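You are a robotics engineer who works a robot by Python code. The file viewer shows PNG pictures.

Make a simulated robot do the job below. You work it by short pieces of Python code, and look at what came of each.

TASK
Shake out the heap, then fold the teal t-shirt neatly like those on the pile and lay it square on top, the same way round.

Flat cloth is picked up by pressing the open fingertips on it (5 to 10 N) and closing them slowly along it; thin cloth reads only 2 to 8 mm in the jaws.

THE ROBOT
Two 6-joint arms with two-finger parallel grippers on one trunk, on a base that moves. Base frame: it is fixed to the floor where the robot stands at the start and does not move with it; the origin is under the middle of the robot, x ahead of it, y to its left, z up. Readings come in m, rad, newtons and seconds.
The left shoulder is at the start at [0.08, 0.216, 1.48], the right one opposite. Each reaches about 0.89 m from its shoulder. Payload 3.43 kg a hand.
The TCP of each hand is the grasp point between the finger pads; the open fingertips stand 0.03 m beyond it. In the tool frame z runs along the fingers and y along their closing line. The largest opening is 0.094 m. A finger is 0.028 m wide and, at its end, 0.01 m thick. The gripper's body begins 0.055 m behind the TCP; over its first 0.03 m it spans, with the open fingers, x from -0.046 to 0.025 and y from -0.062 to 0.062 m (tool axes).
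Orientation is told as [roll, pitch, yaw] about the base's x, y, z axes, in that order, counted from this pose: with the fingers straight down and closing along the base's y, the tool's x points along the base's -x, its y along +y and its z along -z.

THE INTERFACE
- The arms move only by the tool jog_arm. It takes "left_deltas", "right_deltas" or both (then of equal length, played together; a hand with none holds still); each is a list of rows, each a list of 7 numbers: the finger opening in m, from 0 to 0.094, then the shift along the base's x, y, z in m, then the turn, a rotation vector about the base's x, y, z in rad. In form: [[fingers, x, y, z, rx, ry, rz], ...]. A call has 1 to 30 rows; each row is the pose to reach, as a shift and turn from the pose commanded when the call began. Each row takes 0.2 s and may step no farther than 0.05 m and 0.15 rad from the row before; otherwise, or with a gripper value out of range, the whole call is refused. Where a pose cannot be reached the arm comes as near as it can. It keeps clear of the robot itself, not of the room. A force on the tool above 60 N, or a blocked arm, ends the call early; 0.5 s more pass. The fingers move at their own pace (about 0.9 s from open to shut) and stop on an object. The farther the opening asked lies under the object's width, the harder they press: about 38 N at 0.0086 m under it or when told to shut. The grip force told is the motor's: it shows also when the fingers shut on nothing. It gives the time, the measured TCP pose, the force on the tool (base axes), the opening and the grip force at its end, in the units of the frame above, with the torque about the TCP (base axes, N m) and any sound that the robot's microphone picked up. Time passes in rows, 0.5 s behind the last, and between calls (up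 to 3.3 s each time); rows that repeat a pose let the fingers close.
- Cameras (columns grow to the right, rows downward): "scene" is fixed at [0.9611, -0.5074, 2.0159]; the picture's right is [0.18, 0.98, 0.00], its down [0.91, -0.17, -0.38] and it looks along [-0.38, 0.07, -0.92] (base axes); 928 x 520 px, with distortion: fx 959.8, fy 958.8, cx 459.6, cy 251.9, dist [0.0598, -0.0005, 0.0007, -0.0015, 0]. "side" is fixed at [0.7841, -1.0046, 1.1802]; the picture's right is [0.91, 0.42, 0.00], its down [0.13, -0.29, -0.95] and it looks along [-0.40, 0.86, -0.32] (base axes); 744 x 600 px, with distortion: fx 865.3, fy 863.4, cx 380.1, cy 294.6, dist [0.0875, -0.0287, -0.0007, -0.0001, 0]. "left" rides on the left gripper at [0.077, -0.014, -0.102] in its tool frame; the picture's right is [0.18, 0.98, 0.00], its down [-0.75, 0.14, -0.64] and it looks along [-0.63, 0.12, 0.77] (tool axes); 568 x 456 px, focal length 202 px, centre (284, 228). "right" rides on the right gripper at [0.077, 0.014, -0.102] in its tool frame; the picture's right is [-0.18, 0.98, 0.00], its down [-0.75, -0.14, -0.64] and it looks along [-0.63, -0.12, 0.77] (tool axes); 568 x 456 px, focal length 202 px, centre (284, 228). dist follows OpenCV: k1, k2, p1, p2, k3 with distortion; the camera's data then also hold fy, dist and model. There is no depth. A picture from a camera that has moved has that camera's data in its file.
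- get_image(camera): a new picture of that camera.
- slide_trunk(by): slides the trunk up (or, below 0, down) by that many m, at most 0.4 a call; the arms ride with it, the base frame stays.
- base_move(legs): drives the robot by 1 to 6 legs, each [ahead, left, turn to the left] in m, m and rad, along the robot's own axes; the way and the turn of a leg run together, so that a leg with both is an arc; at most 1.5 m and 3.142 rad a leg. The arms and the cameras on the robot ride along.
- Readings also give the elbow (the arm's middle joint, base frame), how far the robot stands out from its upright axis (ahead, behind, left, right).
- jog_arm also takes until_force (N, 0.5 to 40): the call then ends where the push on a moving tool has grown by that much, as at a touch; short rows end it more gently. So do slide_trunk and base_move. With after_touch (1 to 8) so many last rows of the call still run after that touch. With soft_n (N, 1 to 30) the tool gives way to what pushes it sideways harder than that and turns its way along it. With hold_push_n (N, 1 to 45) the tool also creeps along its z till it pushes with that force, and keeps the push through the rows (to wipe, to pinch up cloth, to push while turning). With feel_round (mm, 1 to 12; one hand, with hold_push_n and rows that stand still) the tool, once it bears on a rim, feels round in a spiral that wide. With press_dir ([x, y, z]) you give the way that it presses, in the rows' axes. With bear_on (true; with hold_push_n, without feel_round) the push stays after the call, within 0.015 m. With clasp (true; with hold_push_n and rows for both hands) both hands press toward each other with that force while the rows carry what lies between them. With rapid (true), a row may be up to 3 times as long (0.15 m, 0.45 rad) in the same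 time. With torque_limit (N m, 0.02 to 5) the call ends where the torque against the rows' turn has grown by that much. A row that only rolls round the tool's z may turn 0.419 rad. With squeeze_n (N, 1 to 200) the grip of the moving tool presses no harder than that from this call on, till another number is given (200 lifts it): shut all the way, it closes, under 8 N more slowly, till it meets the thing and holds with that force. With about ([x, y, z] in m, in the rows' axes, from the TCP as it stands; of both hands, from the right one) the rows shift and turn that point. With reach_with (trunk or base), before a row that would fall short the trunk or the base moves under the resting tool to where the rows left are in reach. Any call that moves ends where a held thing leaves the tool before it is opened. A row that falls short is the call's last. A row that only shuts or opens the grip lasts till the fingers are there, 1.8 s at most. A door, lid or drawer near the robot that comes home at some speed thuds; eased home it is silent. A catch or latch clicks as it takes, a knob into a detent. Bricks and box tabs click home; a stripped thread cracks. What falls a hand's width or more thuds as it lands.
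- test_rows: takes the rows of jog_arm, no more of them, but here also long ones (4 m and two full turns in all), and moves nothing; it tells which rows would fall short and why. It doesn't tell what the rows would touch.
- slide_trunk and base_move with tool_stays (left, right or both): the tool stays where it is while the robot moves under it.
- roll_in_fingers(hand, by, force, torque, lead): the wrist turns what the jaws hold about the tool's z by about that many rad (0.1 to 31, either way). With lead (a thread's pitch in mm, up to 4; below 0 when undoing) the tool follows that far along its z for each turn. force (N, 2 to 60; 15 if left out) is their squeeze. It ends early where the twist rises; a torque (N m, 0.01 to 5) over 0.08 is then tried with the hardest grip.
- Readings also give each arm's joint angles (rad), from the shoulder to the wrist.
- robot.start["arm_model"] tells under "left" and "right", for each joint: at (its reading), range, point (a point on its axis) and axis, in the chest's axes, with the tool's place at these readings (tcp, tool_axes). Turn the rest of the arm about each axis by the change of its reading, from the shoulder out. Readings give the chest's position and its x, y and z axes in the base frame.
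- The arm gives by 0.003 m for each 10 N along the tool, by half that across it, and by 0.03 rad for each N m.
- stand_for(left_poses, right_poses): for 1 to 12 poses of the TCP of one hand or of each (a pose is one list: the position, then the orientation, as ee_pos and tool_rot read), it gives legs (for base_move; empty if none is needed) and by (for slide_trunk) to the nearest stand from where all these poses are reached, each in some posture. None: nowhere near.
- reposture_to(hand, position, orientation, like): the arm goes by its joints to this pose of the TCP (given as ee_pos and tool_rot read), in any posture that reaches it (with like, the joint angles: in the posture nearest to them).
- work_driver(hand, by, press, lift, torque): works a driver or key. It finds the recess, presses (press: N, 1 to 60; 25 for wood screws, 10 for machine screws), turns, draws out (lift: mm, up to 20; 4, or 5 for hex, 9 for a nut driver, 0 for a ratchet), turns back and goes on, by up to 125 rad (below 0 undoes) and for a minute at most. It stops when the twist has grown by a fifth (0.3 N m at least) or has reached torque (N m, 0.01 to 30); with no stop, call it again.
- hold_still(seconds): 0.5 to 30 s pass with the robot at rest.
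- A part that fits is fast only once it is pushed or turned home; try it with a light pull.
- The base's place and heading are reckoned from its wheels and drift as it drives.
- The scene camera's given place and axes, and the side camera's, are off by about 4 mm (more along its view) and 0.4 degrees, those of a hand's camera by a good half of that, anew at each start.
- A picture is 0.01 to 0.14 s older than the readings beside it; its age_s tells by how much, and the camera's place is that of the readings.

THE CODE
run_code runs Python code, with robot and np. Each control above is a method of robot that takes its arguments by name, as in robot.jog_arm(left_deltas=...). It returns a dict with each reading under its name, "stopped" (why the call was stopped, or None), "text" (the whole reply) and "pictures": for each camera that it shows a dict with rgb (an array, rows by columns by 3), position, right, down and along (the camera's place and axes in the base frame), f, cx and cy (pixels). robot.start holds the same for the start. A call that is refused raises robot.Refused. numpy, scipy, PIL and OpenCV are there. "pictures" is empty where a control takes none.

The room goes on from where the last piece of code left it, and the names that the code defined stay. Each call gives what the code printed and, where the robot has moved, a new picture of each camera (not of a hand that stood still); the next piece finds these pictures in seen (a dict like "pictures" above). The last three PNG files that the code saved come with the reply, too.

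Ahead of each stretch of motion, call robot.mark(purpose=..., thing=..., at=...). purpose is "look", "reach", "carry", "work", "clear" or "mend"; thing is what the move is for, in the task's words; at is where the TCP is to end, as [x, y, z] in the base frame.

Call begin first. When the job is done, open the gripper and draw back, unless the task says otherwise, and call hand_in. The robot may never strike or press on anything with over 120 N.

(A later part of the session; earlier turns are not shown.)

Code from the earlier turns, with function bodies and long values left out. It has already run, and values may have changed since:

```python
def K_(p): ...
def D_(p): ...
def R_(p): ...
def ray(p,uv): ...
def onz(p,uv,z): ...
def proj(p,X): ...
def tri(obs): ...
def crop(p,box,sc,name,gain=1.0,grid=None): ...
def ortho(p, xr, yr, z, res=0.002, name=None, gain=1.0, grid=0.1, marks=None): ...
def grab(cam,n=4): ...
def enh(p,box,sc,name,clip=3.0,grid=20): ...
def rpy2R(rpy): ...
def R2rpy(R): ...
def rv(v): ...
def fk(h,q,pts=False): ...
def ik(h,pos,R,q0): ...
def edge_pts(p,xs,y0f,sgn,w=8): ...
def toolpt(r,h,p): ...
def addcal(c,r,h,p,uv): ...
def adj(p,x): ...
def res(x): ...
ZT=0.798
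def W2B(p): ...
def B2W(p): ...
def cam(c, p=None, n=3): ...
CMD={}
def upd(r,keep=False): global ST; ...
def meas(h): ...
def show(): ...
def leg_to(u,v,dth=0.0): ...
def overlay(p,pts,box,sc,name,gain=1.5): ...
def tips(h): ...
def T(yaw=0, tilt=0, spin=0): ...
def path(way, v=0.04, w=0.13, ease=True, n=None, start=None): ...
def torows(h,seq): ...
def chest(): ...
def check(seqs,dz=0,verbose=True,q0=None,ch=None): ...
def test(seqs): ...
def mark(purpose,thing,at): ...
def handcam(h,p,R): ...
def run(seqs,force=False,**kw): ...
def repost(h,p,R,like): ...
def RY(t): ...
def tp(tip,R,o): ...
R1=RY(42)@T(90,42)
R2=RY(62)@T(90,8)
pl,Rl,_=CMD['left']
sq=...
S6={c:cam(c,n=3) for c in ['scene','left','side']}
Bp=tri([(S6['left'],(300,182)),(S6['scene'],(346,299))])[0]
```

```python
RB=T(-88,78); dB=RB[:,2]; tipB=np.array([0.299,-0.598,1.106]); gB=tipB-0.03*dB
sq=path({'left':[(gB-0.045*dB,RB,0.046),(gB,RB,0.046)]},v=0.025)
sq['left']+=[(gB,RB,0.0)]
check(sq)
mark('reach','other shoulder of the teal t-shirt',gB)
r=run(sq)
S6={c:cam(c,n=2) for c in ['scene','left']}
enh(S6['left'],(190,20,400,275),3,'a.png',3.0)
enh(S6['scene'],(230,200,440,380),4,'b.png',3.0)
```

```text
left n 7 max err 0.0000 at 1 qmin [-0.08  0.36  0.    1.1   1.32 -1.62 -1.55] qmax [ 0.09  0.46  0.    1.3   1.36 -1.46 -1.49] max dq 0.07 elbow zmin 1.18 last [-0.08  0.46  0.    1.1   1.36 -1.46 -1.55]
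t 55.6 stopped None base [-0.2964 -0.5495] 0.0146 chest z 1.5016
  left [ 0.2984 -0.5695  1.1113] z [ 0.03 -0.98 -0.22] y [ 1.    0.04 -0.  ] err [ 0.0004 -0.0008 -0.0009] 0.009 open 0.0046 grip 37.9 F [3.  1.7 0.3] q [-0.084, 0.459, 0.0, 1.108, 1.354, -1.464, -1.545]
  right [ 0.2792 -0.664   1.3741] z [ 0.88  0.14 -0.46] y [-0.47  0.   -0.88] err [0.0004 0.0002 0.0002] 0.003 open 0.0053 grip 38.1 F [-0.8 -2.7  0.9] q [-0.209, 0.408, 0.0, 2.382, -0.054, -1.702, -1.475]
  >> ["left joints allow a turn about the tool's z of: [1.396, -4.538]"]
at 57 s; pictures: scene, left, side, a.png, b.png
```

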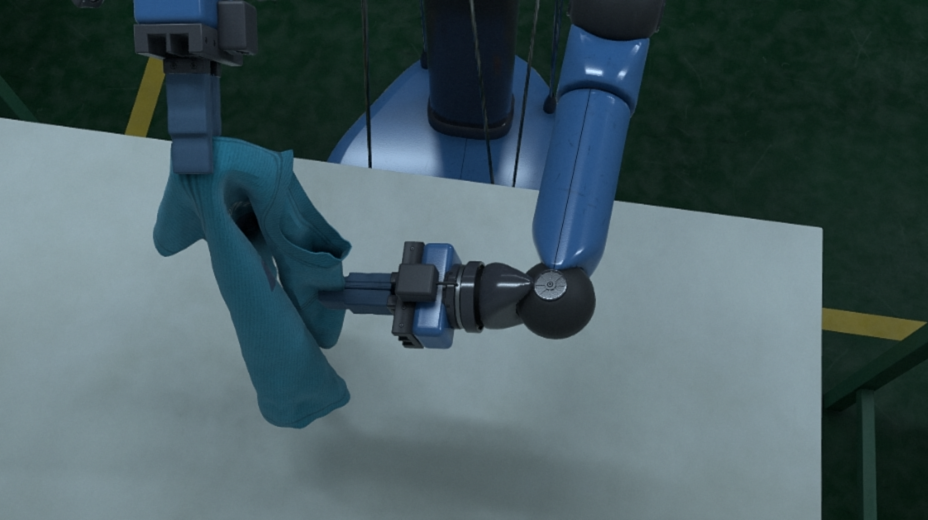

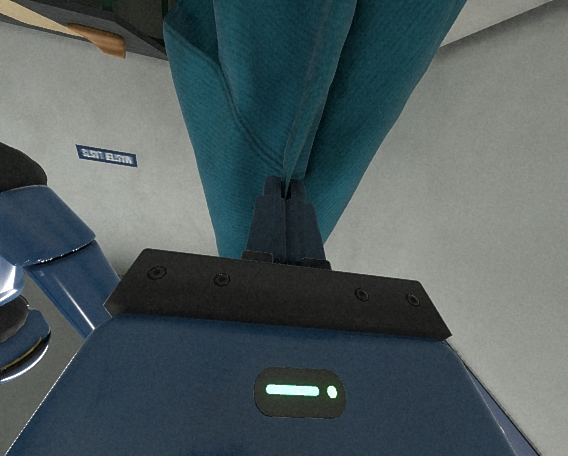

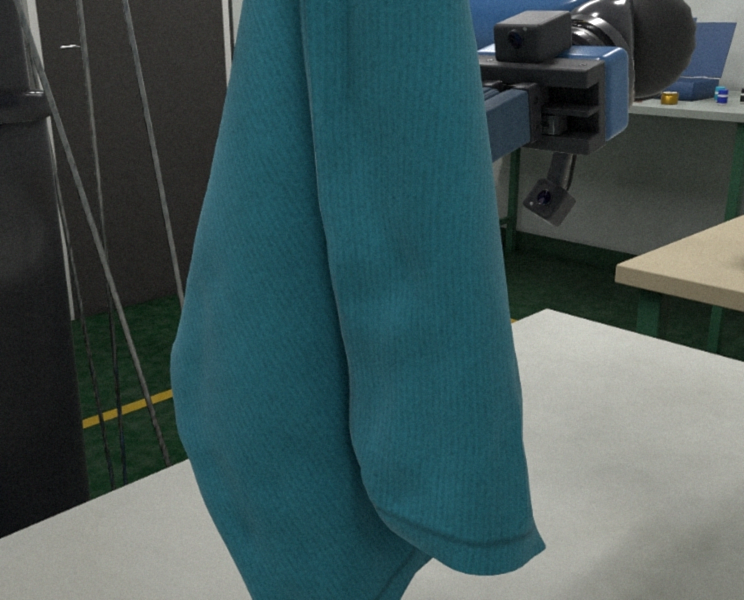

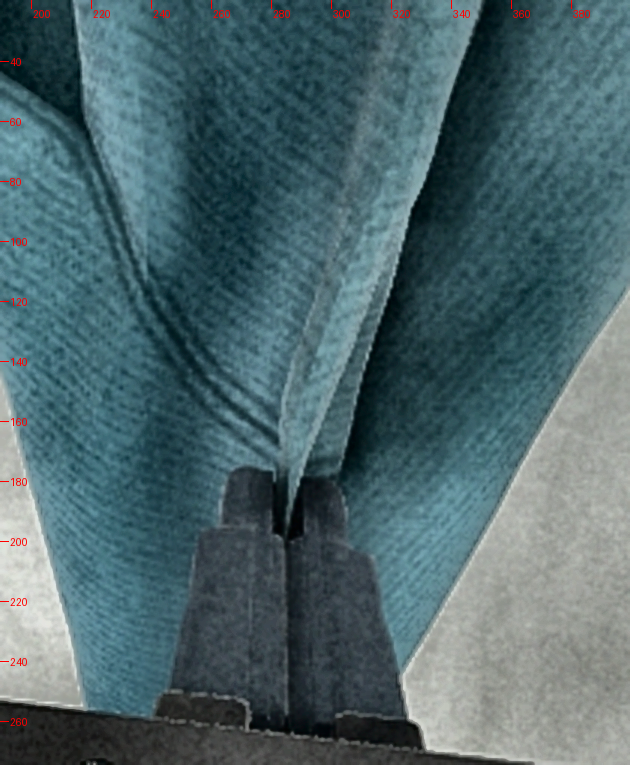

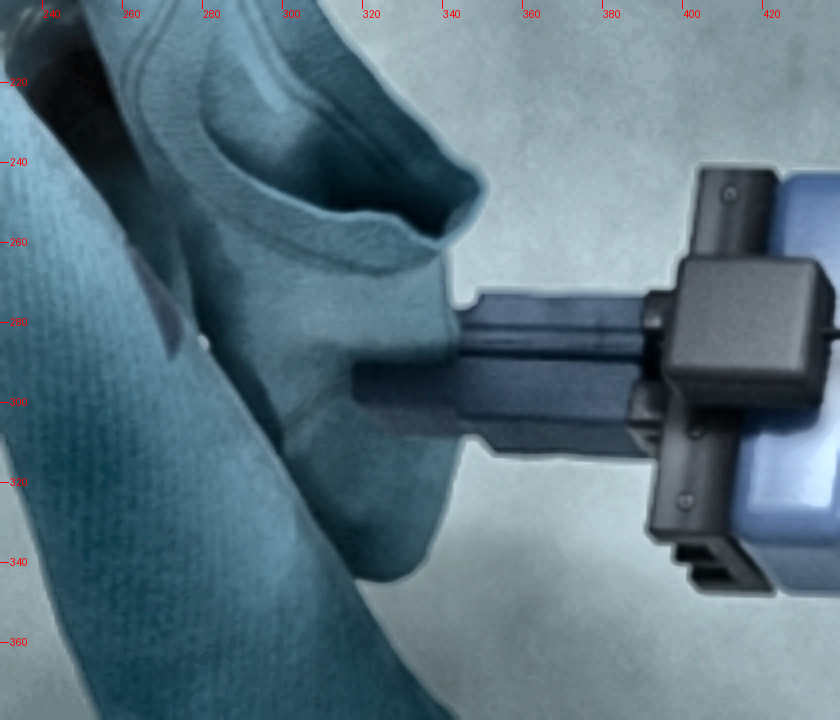

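```python
VC=-0.55
sq=path({'right':[tp((0.30,-0.68,1.35),RY(61)@T(90,7),0),tp((0.29,VC-0.138,1.32),RY(58)@T(90,5),0)],
         'left':[tp((0.295,-0.475,1.19),RY(32)@T(-90,45),0),tp((0.29,VC+0.138,1.32),RY(58)@T(-90,5),0)]})
check(sq); test(sq)
print([round(float(np.linalg.norm(a[0]+.03*a[1][:,2]-b[0]-.03*b[1][:,2])),3) for a,b in zip(sq['left'],sq['right'])])
mark('work','teal t-shirt: spread it by the shoulders',sq['left'][-1][0])
r=run(sq)
```

```text
right n 14 max err 0.0000 at 7 qmin [-0.2   0.32  0.    2.38 -0.06 -1.72 -1.49] qmax [-0.16  0.41  0.    2.41 -0.03 -1.71 -1.48] max dq 0.01 elbow zmin 1.17 last [-0.17  0.32  0.    2.41 -0.06 -1.71 -1.49]
left n 14 max err 0.0000 at 0 qmin [-0.2   0.29  0.    1.2  -0.08 -1.7  -1.53] qmax [ 0.04  0.43  0.    2.39  1.31 -1.48 -1.46] max dq 0.15 elbow zmin 1.17 last [-0.2   0.33  0.    2.39 -0.08 -1.7  -1.48]
every row is in reach
[0.26, 0.258, 0.258, 0.258, 0.26, 0.26, 0.26, 0.26, 0.262, 0.264, 0.267, 0.271, 0.274, 0.276]
t 60.1 stopped None base [-0.2964 -0.5495] 0.0146 chest z 1.5016
  left [ 0.2642 -0.4098  1.3359] z [ 0.84 -0.09 -0.53] y [0.53 0.01 0.85] err [-0.0005 -0.0004  0.0001] 0.005 open 0.0027 grip 38.1 F [3.7 4.5 0.1] q [-0.202, 0.326, 0.0, 2.391, -0.079, -1.703, -1.473]
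  right [ 0.265  -0.691   1.3361] z [ 0.85  0.09 -0.53] y [-0.53  0.   -0.85] err [ 0.0004 -0.0003  0.0003] 0.005 open 0.0053 grip 38.0 F [-0.4 -1.5  1.1] q [-0.164, 0.319, 0.0, 2.407, -0.063, -1.712, -1.484]
  >> ["left joints allow a turn about the tool's z of: [1.396, -4.363]", "right joints allow a turn about the tool's z of: [4.363, -1.396]"]
at 60 s; pictures: scene, right, left, side
```

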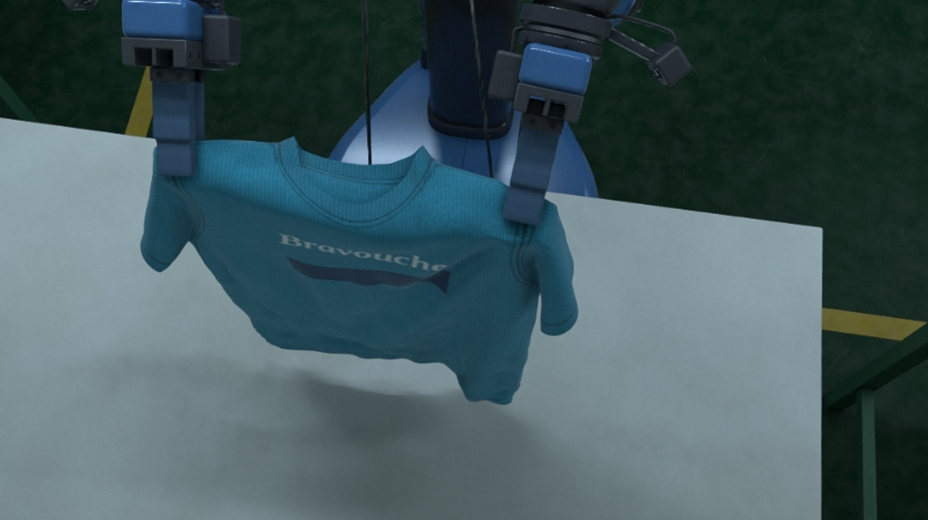

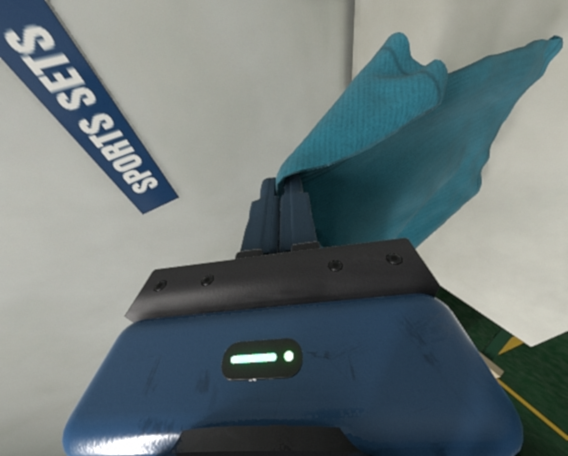

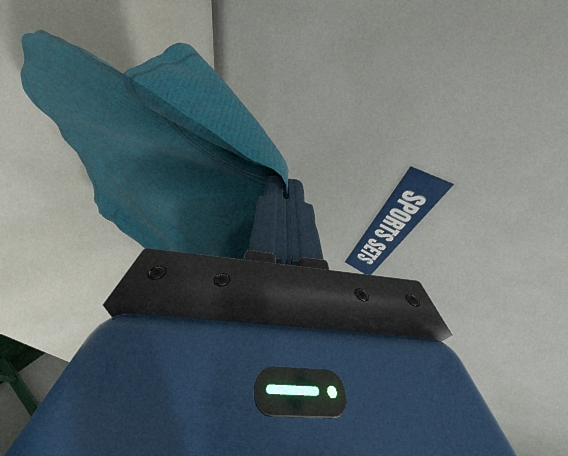

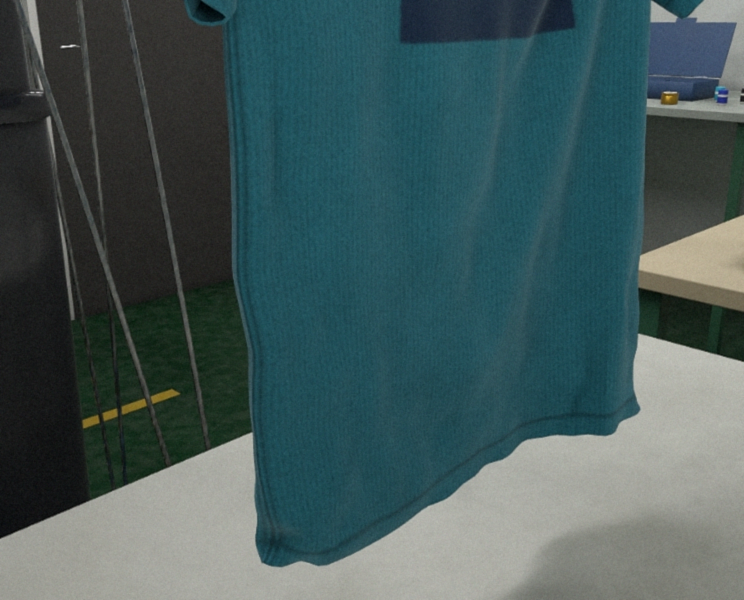

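```python
S7={c:cam(c,n=2) for c in ['scene','left','side','right']}
print('hem L',tri([(S7['scene'],(512,403)),(S7['side'],(640,411)),(S7['left'],(27,37))]))
print('hem R',tri([(S7['side'],(268,566)),(S7['right'],(559,39))]))
print('print corner',tri([(S7['scene'],(446,292)),(S7['side'],(577,30))]))
enh(S7['scene'],(120,110,600,420),2,'a.png',2.0)
base={h:CMD[h] for h in CMD}
D=[(0.02,0.04),(0.05,-0.03),(0.01,0.05),(0.05,-0.03),(0.01,0.05),(0.05,-0.03),(0.02,0.02),(0.0,0.0),(0.0,0.0)]
sq={h:[(base[h][0]+[du,0,dz],base[h][1],0.0) for du,dz in D] for h in base}
check(sq)
mark('work','teal t-shirt: shake it out',base['left'][0])
r=run(sq,rapid=True)
```

```text
hem L (array([ 0.321 , -0.3913,  0.8882]), [0.0076, 0.011, 0.0172])
hem R (array([ 0.2854, -0.7006,  0.899 ]), [0.0008, 0.0008])
print corner (array([ 0.3018, -0.4684,  1.1643]), [0.0018, 0.0018])
left n 9 max err 0.0000 at 7 qmin [-0.2   0.33  0.    2.2  -0.08 -1.85 -1.49] qmax [-0.18  0.49  0.    2.39 -0.05 -1.53 -1.48] max dq 0.32 elbow zmin 1.17 last [-0.2   0.33  0.    2.39 -0.08 -1.7  -1.48]
right n 9 max err 0.0000 at 7 qmin [-0.16  0.32  0.    2.22 -0.06 -1.86 -1.5 ] qmax [-0.14  0.48  0.    2.41 -0.04 -1.54 -1.49] max dq 0.32 elbow zmin 1.17 last [-0.16  0.32  0.    2.41 -0.06 -1.71 -1.49]
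t 68.7 stopped None base [-0.2964 -0.5495] 0.0146 chest z 1.5016
  left [ 0.2639 -0.4093  1.3359] z [ 0.84 -0.09 -0.53] y [0.53 0.01 0.85] err [-0.0007  0.0001  0.0001] 0.006 open 0.0027 grip 37.9 F [ 3.4  4.4 -0.6] q [-0.201, 0.326, 0.0, 2.395, -0.077, -1.707, -1.475]
  right [ 0.2634 -0.6909  1.3366] z [ 0.84  0.09 -0.53] y [-0.53  0.   -0.85] err [-0.0012 -0.0003  0.0008] 0.005 open 0.0053 grip 37.8 F [-4.3 -1.8 -1.8] q [-0.166, 0.318, 0.0, 2.414, -0.063, -1.717, -1.484]
  >> ["left joints allow a turn about the tool's z of: [1.396, -4.363]", "right joints allow a turn about the tool's z of: [4.363, -1.396]"]
at 69 s; pictures: scene, side, a.png
```

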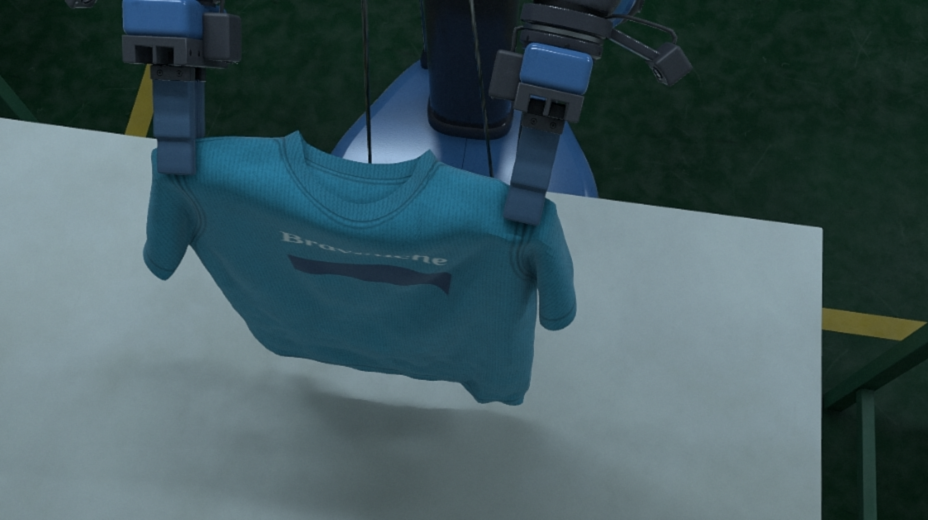

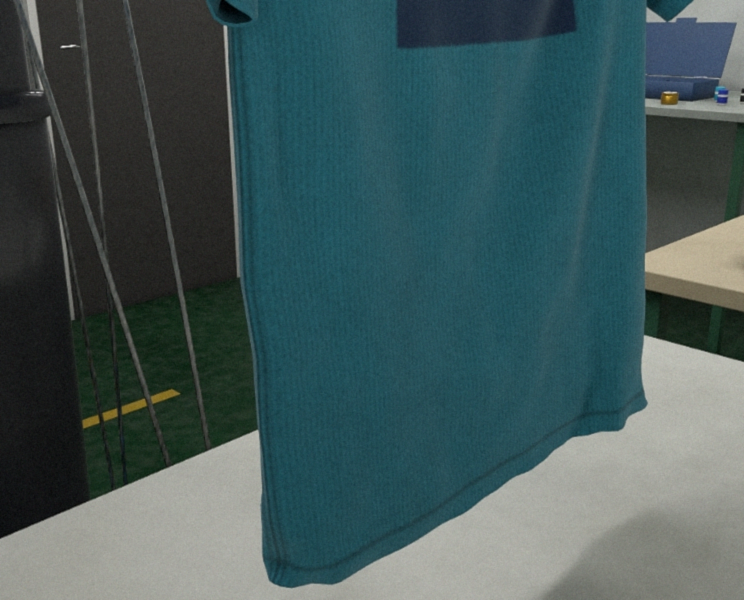

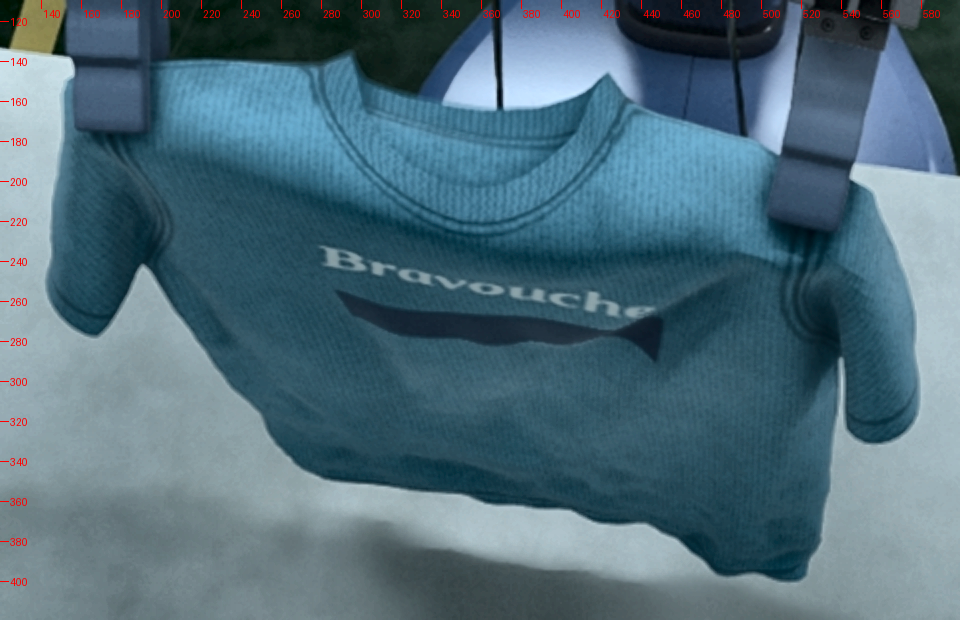

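```python
VC=-0.70; HW=0.139
def pair(u,z,t,hw=HW,o=0.0,vc=None):
    vc=VC if vc is None else vc
    return {'left':tp((u,vc+hw,z),RY(t)@T(-90,5),o),'right':tp((u,vc-hw,z),RY(t)@T(90,5),o)}
def pairs(L): return {h:[p[h] for p in L] for h in ('left','right')}
mark('work','teal t-shirt: lay it flat on the table',(0.03,VC+HW,1.13))
L=leg_to(-0.56,VC); print(L)
r=robot.base_move(legs=[L]); upd(r); show()
sq=path(pairs([pair(-0.05,1.285,54),pair(-0.065,1.17,36),pair(0.03,1.11,20)]),v=0.03)
check(sq); test(sq)
```

```text
[-0.2647171829130485, -0.1486124975099362, -0.014600000000000002]
t 72.0 stopped None base [-0.567 -0.694] -0.0034 chest z 1.5016
  left [-0.0088 -0.567   1.3372] z [ 0.84 -0.1  -0.53] y [ 0.53 -0.    0.85] err [0. 0. 0.] 0.0 open 0.0027 grip 38.1 F [ 4.   3.7 -0.8] q [-0.202, 0.326, 0.0, 2.396, -0.077, -1.709, -1.473]
  right [-0.0142 -0.8484  1.3372] z [ 0.85  0.07 -0.53] y [-0.53  0.01 -0.85] err [0. 0. 0.] 0.0 open 0.0053 grip 38.3 F [ 0.8 -2.6  2.9] q [-0.166, 0.318, 0.0, 2.414, -0.065, -1.719, -1.484]
left n 12 max err 0.0000 at 0 qmin [-0.23  0.06  0.    1.83 -0.11 -1.83 -1.47] qmax [-0.13  0.36  0.    2.56  0.04 -1.74 -1.41] max dq 0.15 elbow zmin 1.14 last [-0.13  0.36  0.    1.83  0.04 -1.83 -1.43]
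right n 12 max err 0.0000 at 6 qmin [-0.21  0.06  0.    1.82 -0.08 -1.83 -1.48] qmax [-0.12  0.37  0.    2.56  0.05 -1.75 -1.43] max dq 0.15 elbow zmin 1.14 last [-0.12  0.37  0.    1.82  0.05 -1.83 -1.45]
every row is in reach
at 73 s; pictures: scene, right, left, side
```

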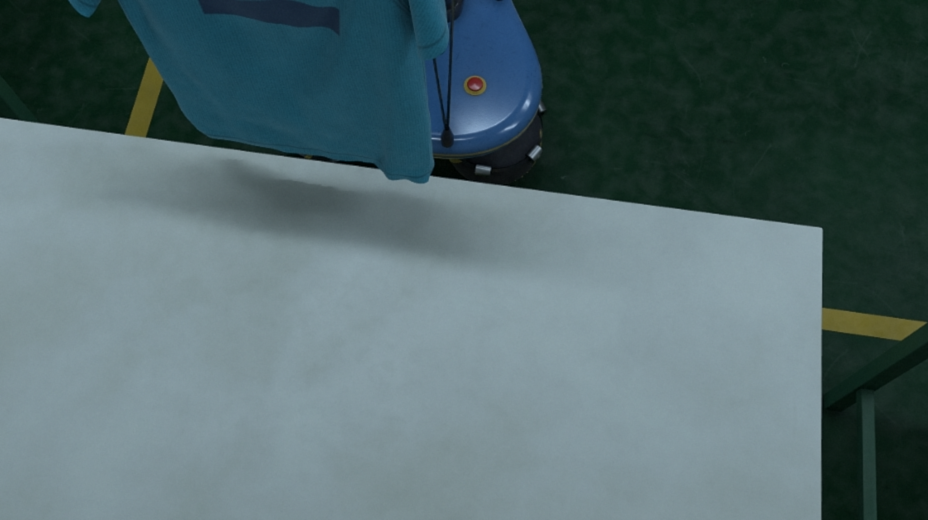

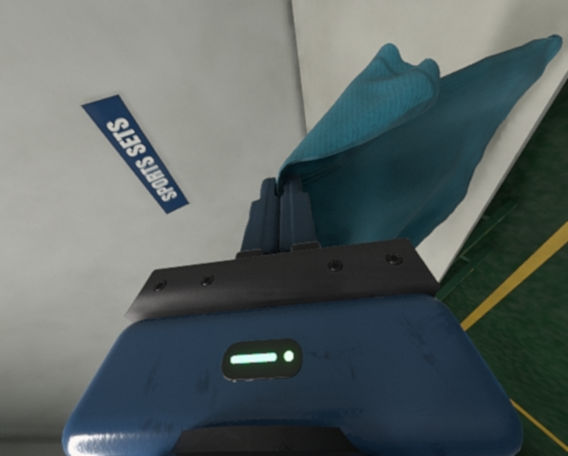

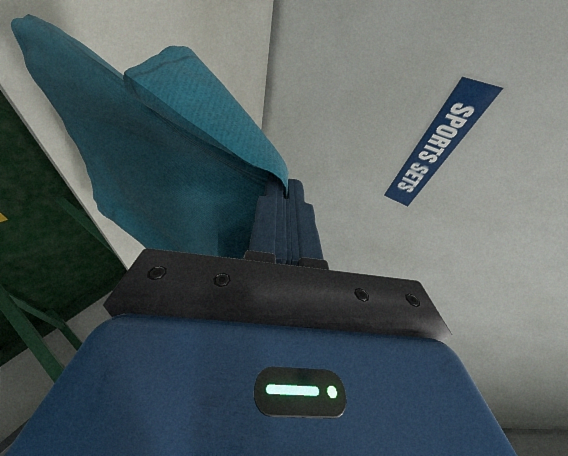

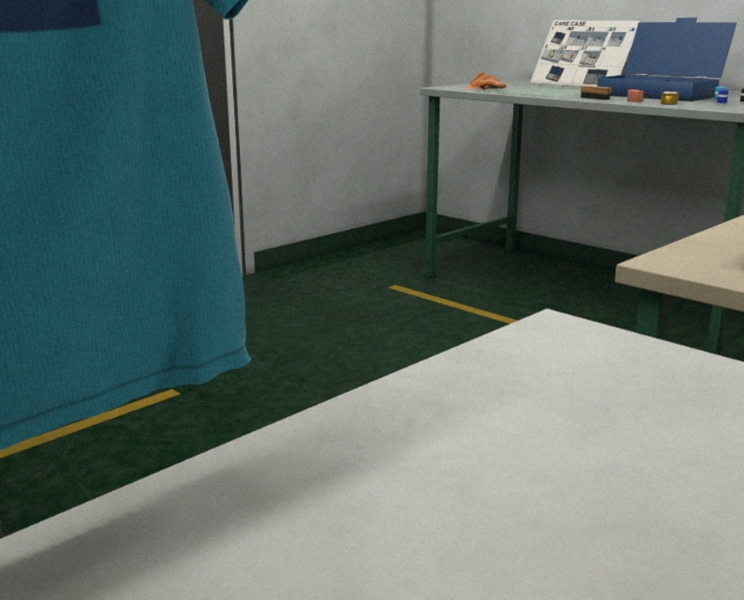

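```python
sq=path(pairs([pair(-0.048,1.262,46),pair(-0.062,1.17,34),pair(0.02,1.11,20)]),v=0.03)
check(sq)
r=run(sq)
r=robot.slide_trunk(by=-0.16); upd(r); show()
```

```text
left n 11 max err 0.0000 at 2 qmin [-0.21  0.1   0.    1.86 -0.08 -1.89 -1.47] qmax [-0.13  0.34  0.    2.5   0.04 -1.76 -1.41] max dq 0.14 elbow zmin 1.14 last [-0.13  0.34  0.    1.86  0.04 -1.84 -1.43]
right n 11 max err 0.0000 at 1 qmin [-0.2   0.1   0.    1.85 -0.07 -1.89 -1.48] qmax [-0.13  0.34  0.    2.49  0.05 -1.77 -1.43] max dq 0.14 elbow zmin 1.15 last [-0.13  0.34  0.    1.85  0.05 -1.84 -1.45]
t 79.5 stopped None base [-0.5668 -0.694 ] -0.0034 chest z 1.5016
  left [ 0.0137 -0.5574  1.1366] z [ 0.34 -0.08 -0.94] y [ 0.94 -0.    0.34] err [ 0.004   0.001  -0.0015] 0.005 open 0.0027 grip 38.0 F [ 1.9  2.4 -0.9] q [-0.133, 0.342, 0.0, 1.854, 0.035, -1.84, -1.429]
  right [ 0.0116 -0.8411  1.1378] z [ 0.34  0.09 -0.94] y [-0.94 -0.   -0.34] err [ 0.0018  0.0005 -0.0003] 0.003 open 0.0053 grip 38.4 F [-0.7 -0.9  0.8] q [-0.127, 0.346, 0.0, 1.854, 0.049, -1.845, -1.447]
  >> ["left joints allow a turn about the tool's z of: [1.571, -4.363]", "right joints allow a turn about the tool's z of: [4.363, -1.571]"]
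t 82.3 stopped None base [-0.5668 -0.694 ] -0.0034 chest z 1.3418
  left [ 0.0136 -0.5578  0.9776] z [ 0.34 -0.08 -0.94] y [ 0.94 -0.    0.34] err [0. 0. 0.] 0.0 open 0.0027 grip 37.9 F [ 1.9  0.9 -0.7] q [-0.133, 0.344, 0.0, 1.855, 0.035, -1.841, -1.429]
  right [ 0.0108 -0.841   0.9781] z [ 0.34  0.09 -0.94] y [-0.94 -0.   -0.34] err [0. 0. 0.] 0.0 open 0.0053 grip 37.9 F [-1.6 -0.6  0.8] q [-0.127, 0.344, 0.0, 1.857, 0.051, -1.843, -1.447]
at 82 s; pictures: scene, right, left, side
```

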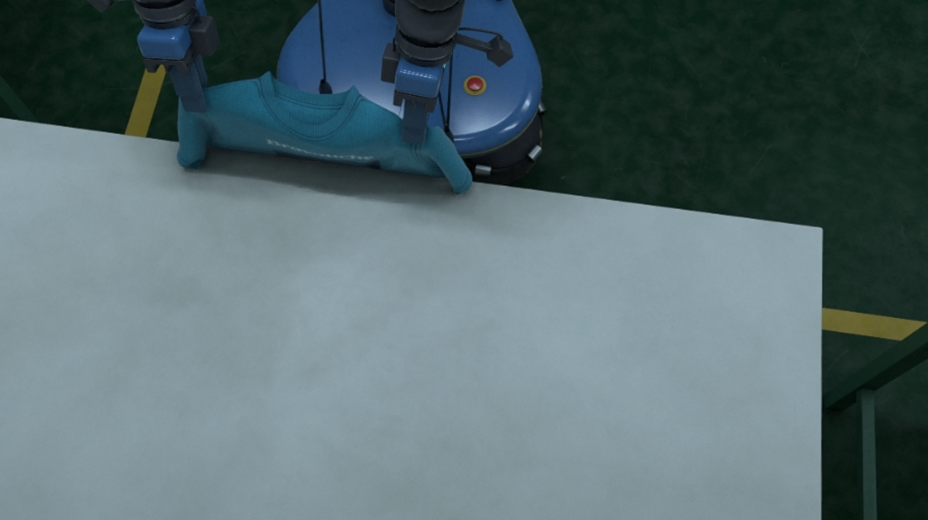

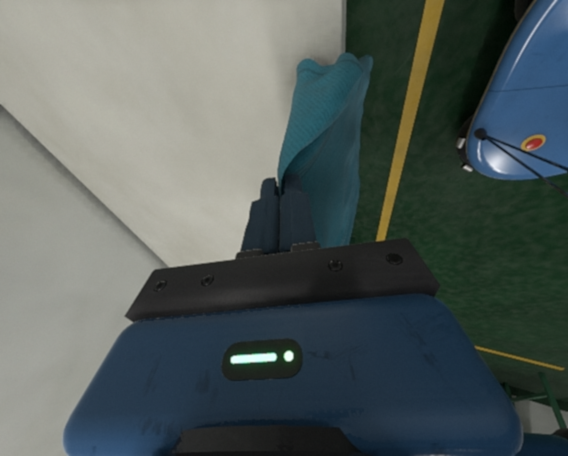

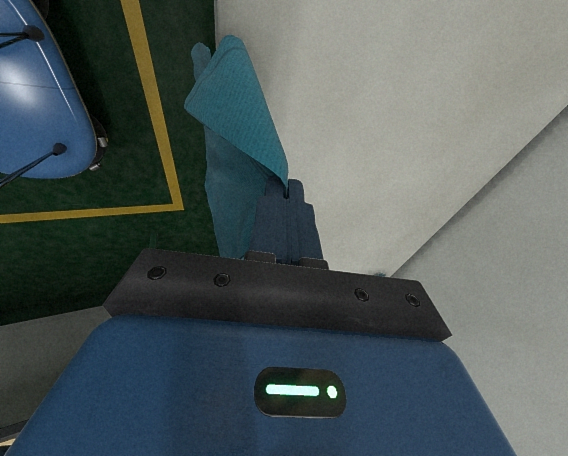

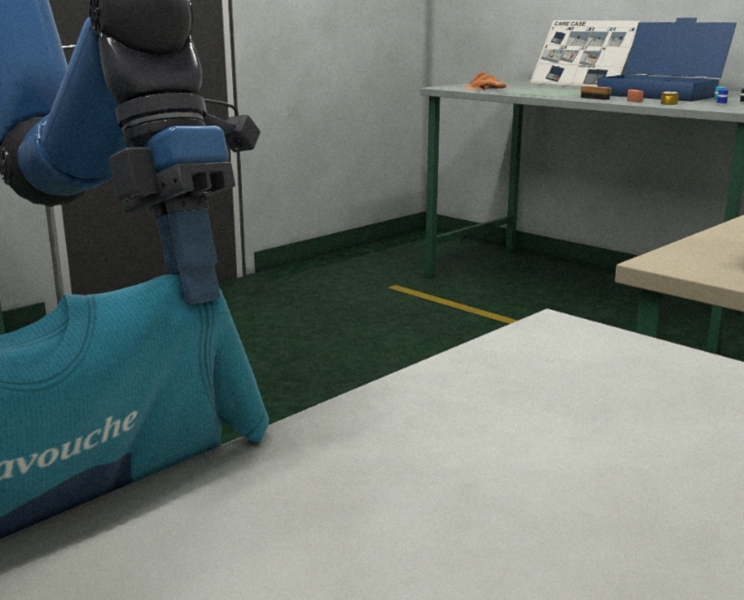

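```python
L=leg_to(-0.24,-0.694); print(L)
mark('work','teal t-shirt: lay it flat on the table',(0.34,VC+HW,0.978))
r=robot.base_move(legs=[L]); upd(r); show()
S8={c:cam(c,n=2) for c in ['scene']}
ortho(S8['scene'],(-0.1,0.55),(-1.05,-0.35),ZT,0.0008,'a.png',1.5,0.05)
```

```text
[0.3267683724136193, 0.0005273789187616441, 0.003400000000000014]
t 86.5 stopped None base [-0.2327 -0.7   ] -0.0124 chest z 1.3418
  left [ 0.3464 -0.5683  0.9768] z [ 0.34 -0.09 -0.94] y [ 0.94 -0.01  0.34] err [0. 0. 0.] 0.0 open 0.0027 grip 38.0 F [ 2.6 -0.1  0.2] q [-0.133, 0.342, 0.0, 1.854, 0.035, -1.84, -1.429]
  right [ 0.3411 -0.8514  0.9782] z [ 0.34  0.09 -0.94] y [-0.94  0.01 -0.34] err [0. 0. 0.] 0.0 open 0.0053 grip 38.4 F [-4.4  1.3  4.7] q [-0.127, 0.344, 0.0, 1.855, 0.051, -1.843, -1.447]
at 87 s; pictures: scene, right, left, side, a.png
```

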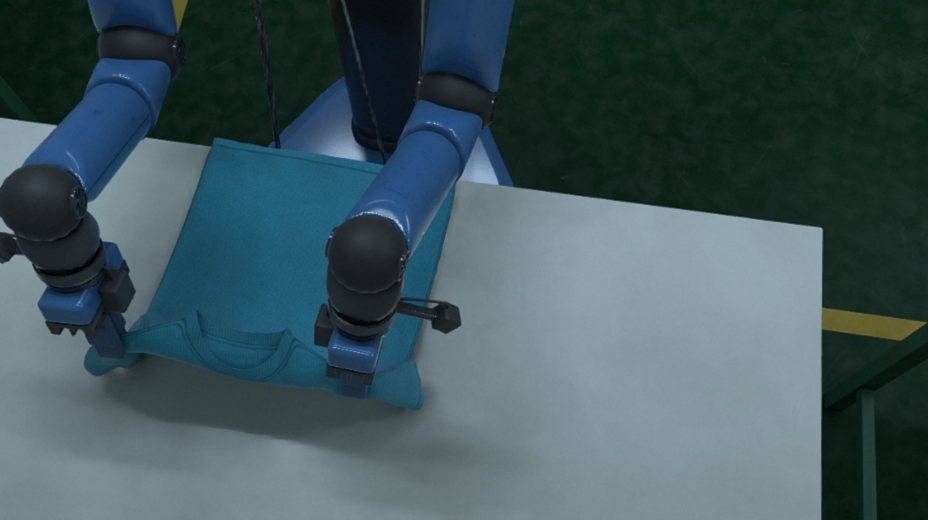

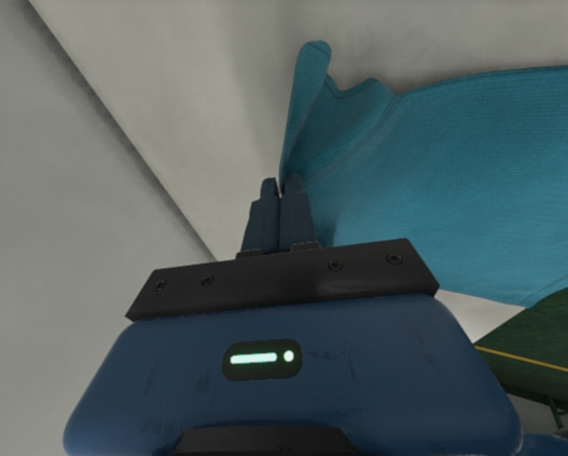

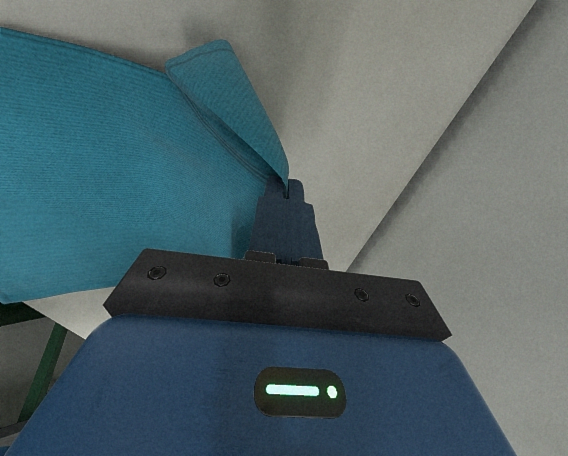

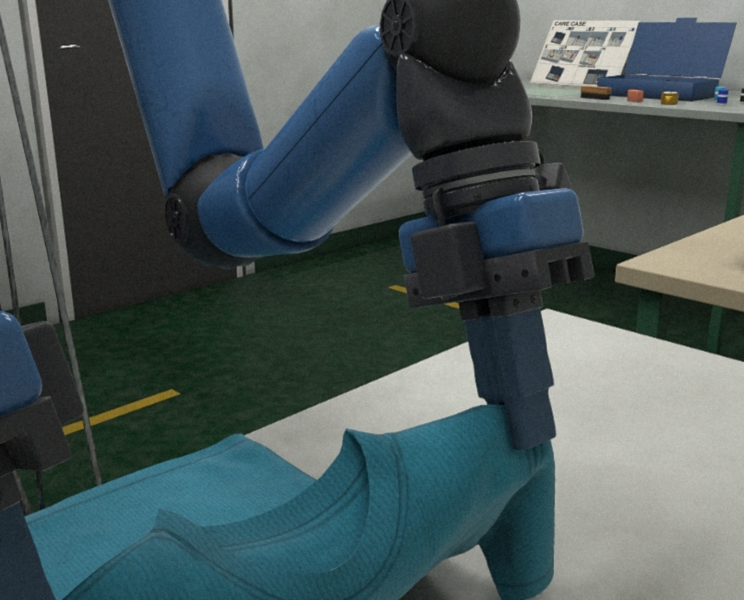

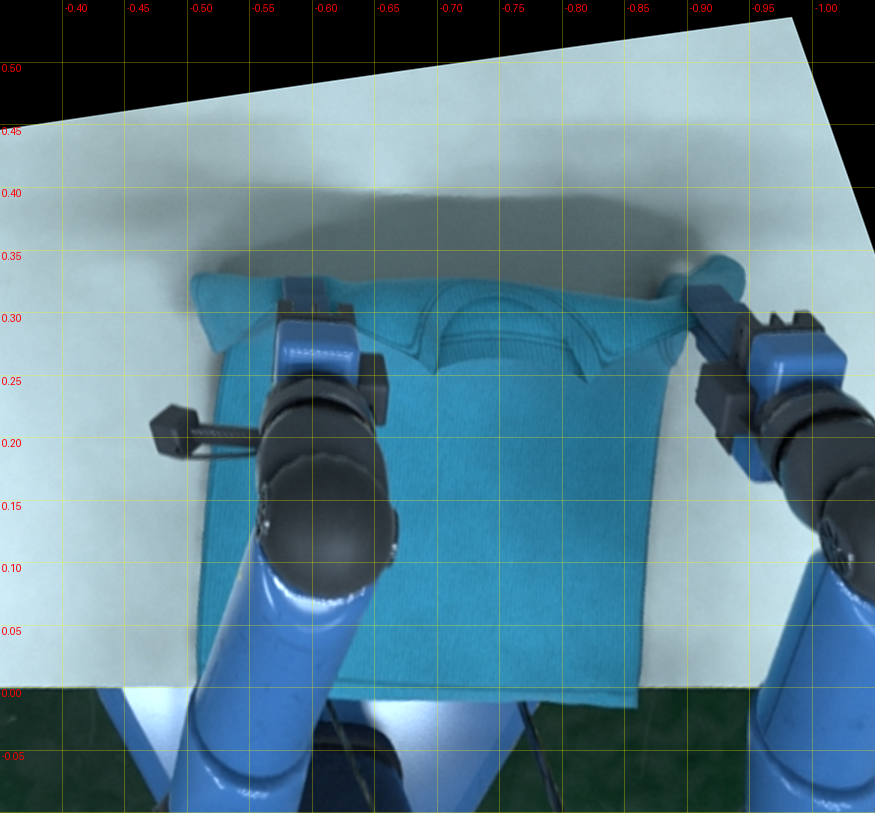

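```python
def pair2(u,z,t,hw=HW,o=0.0,vc=-0.706,sk=0.005,roll=5):
    return {'left':tp((u+sk,vc+hw,z),rv([0,0,-0.035])@RY(t)@T(-90,roll),o),'right':tp((u-sk,vc-hw,z),rv([0,0,-0.035])@RY(t)@T(90,roll),o)}
mark('work','teal t-shirt: lay it flat on the table',(0.445,VC+HW,0.84))
sq=path(pairs([pair2(0.405,0.925,10)]),v=0.02); check(sq)
r=run(sq)
r=robot.slide_trunk(by=-0.07); upd(r); show()
sq=path(pairs([pair2(0.432,0.832,2),pair2(0.442,0.809,-3)]),v=0.015); check(sq)
r=run(sq)
S8={c:cam(c,n=2) for c in ['scene']}
ortho(S8['scene'],(-0.1,0.55),(-1.05,-0.35),ZT,0.0008,'a.png',1.5,0.05)
```

```text
left n 5 max err 0.0000 at 2 qmin [-0.13  0.37  0.    1.44  0.04 -1.84 -1.47] qmax [-0.1   0.56  0.    1.8   0.08 -1.83 -1.44] max dq 0.11 elbow zmin 1.02 last [-0.1   0.56  0.    1.44  0.08 -1.83 -1.47]
right n 5 max err 0.0000 at 2 qmin [-0.12  0.37  0.    1.46  0.05 -1.85 -1.44] qmax [-0.12  0.55  0.    1.8   0.07 -1.83 -1.42] max dq 0.1 elbow zmin 1.02 last [-0.12  0.55  0.    1.46  0.07 -1.83 -1.42]
t 89.2 stopped None base [-0.2324 -0.7   ] -0.0124 chest z 1.3418
  left [ 0.4058 -0.5639  0.954 ] z [ 0.17 -0.09 -0.98] y [ 0.98 -0.04  0.17] err [ 0.0009  0.0003 -0.0004] 0.004 open 0.0027 grip 38.1 F [-0.7  1.1  1. ] q [-0.094, 0.56, 0.0, 1.449, 0.079, -1.826, -1.477]
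  right [ 0.3954 -0.8473  0.9542] z [ 0.18  0.08 -0.98] y [-0.98  0.03 -0.17] err [ 0.0007  0.0002 -0.0002] 0.006 open 0.0053 grip 38.2 F [-1.8 -0.8  0.4] q [-0.12, 0.548, 0.0, 1.47, 0.059, -1.833, -1.422]
  >> ["left joints allow a turn about the tool's z of: [1.396, -4.363]", "right joints allow a turn about the tool's z of: [4.363, -1.571]"]
t 90.7 stopped None base [-0.2323 -0.7001] -0.0124 chest z 1.2717
  left [ 0.406  -0.5643  0.8852] z [ 0.17 -0.09 -0.98] y [ 0.98 -0.04  0.17] err [0. 0. 0.] 0.0 open 0.0027 grip 37.4 F [2.4 1.6 0.2] q [-0.096, 0.562, 0.0, 1.45, 0.077, -1.827, -1.475]
  right [ 0.3956 -0.8474  0.8844] z [ 0.18  0.08 -0.98] y [-0.98  0.03 -0.17] err [0. 0. 0.] 0.0 open 0.0053 grip 37.6 F [ 0.  -0.6  1.2] q [-0.12, 0.55, 0.0, 1.468, 0.059, -1.833, -1.422]
left n 6 max err 0.0000 at 0 qmin [-0.09  0.59  0.    0.78  0.08 -1.82 -1.49] qmax [-0.08  0.85  0.    1.38  0.09 -1.68 -1.48] max dq 0.14 elbow zmin 0.99 last [-0.08  0.85  0.    0.78  0.09 -1.68 -1.49]
right n 6 max err 0.0000 at 0 qmin [-0.12  0.58  0.    0.82  0.07 -1.83 -1.44] qmax [-0.1   0.83  0.    1.4   0.09 -1.69 -1.42] max dq 0.14 elbow zmin 0.99 last [-0.1   0.83  0.    0.82  0.09 -1.69 -1.44]
t 93.0 stopped None base [-0.2324 -0.7   ] -0.0124 chest z 1.2717
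  left [ 0.448  -0.5644  0.8384] z [-0.06 -0.09 -0.99] y [ 1.   -0.03 -0.05] err [-0.0007  0.0001 -0.0004] 0.005 open 0.0027 grip 38.3 F [0.8 0.1 3.7] q [-0.082, 0.85, 0.0, 0.782, 0.093, -1.679, -1.491]
  right [ 0.4378 -0.848   0.8387] z [-0.04  0.09 -0.99] y [-1.    0.04  0.04] err [-0.0007 -0.0004 -0.0001] 0.009 open 0.0053 grip 37.1 F [-1.7 -0.4  1.5] q [-0.099, 0.819, 0.0, 0.843, 0.096, -1.695, -1.438]
  >> ["left joints allow a turn about the tool's z of: [1.396, -4.363]", "right joints allow a turn about the tool's z of: [4.363, -1.571]"]
at 94 s; pictures: scene, right, left, side, a.png
```

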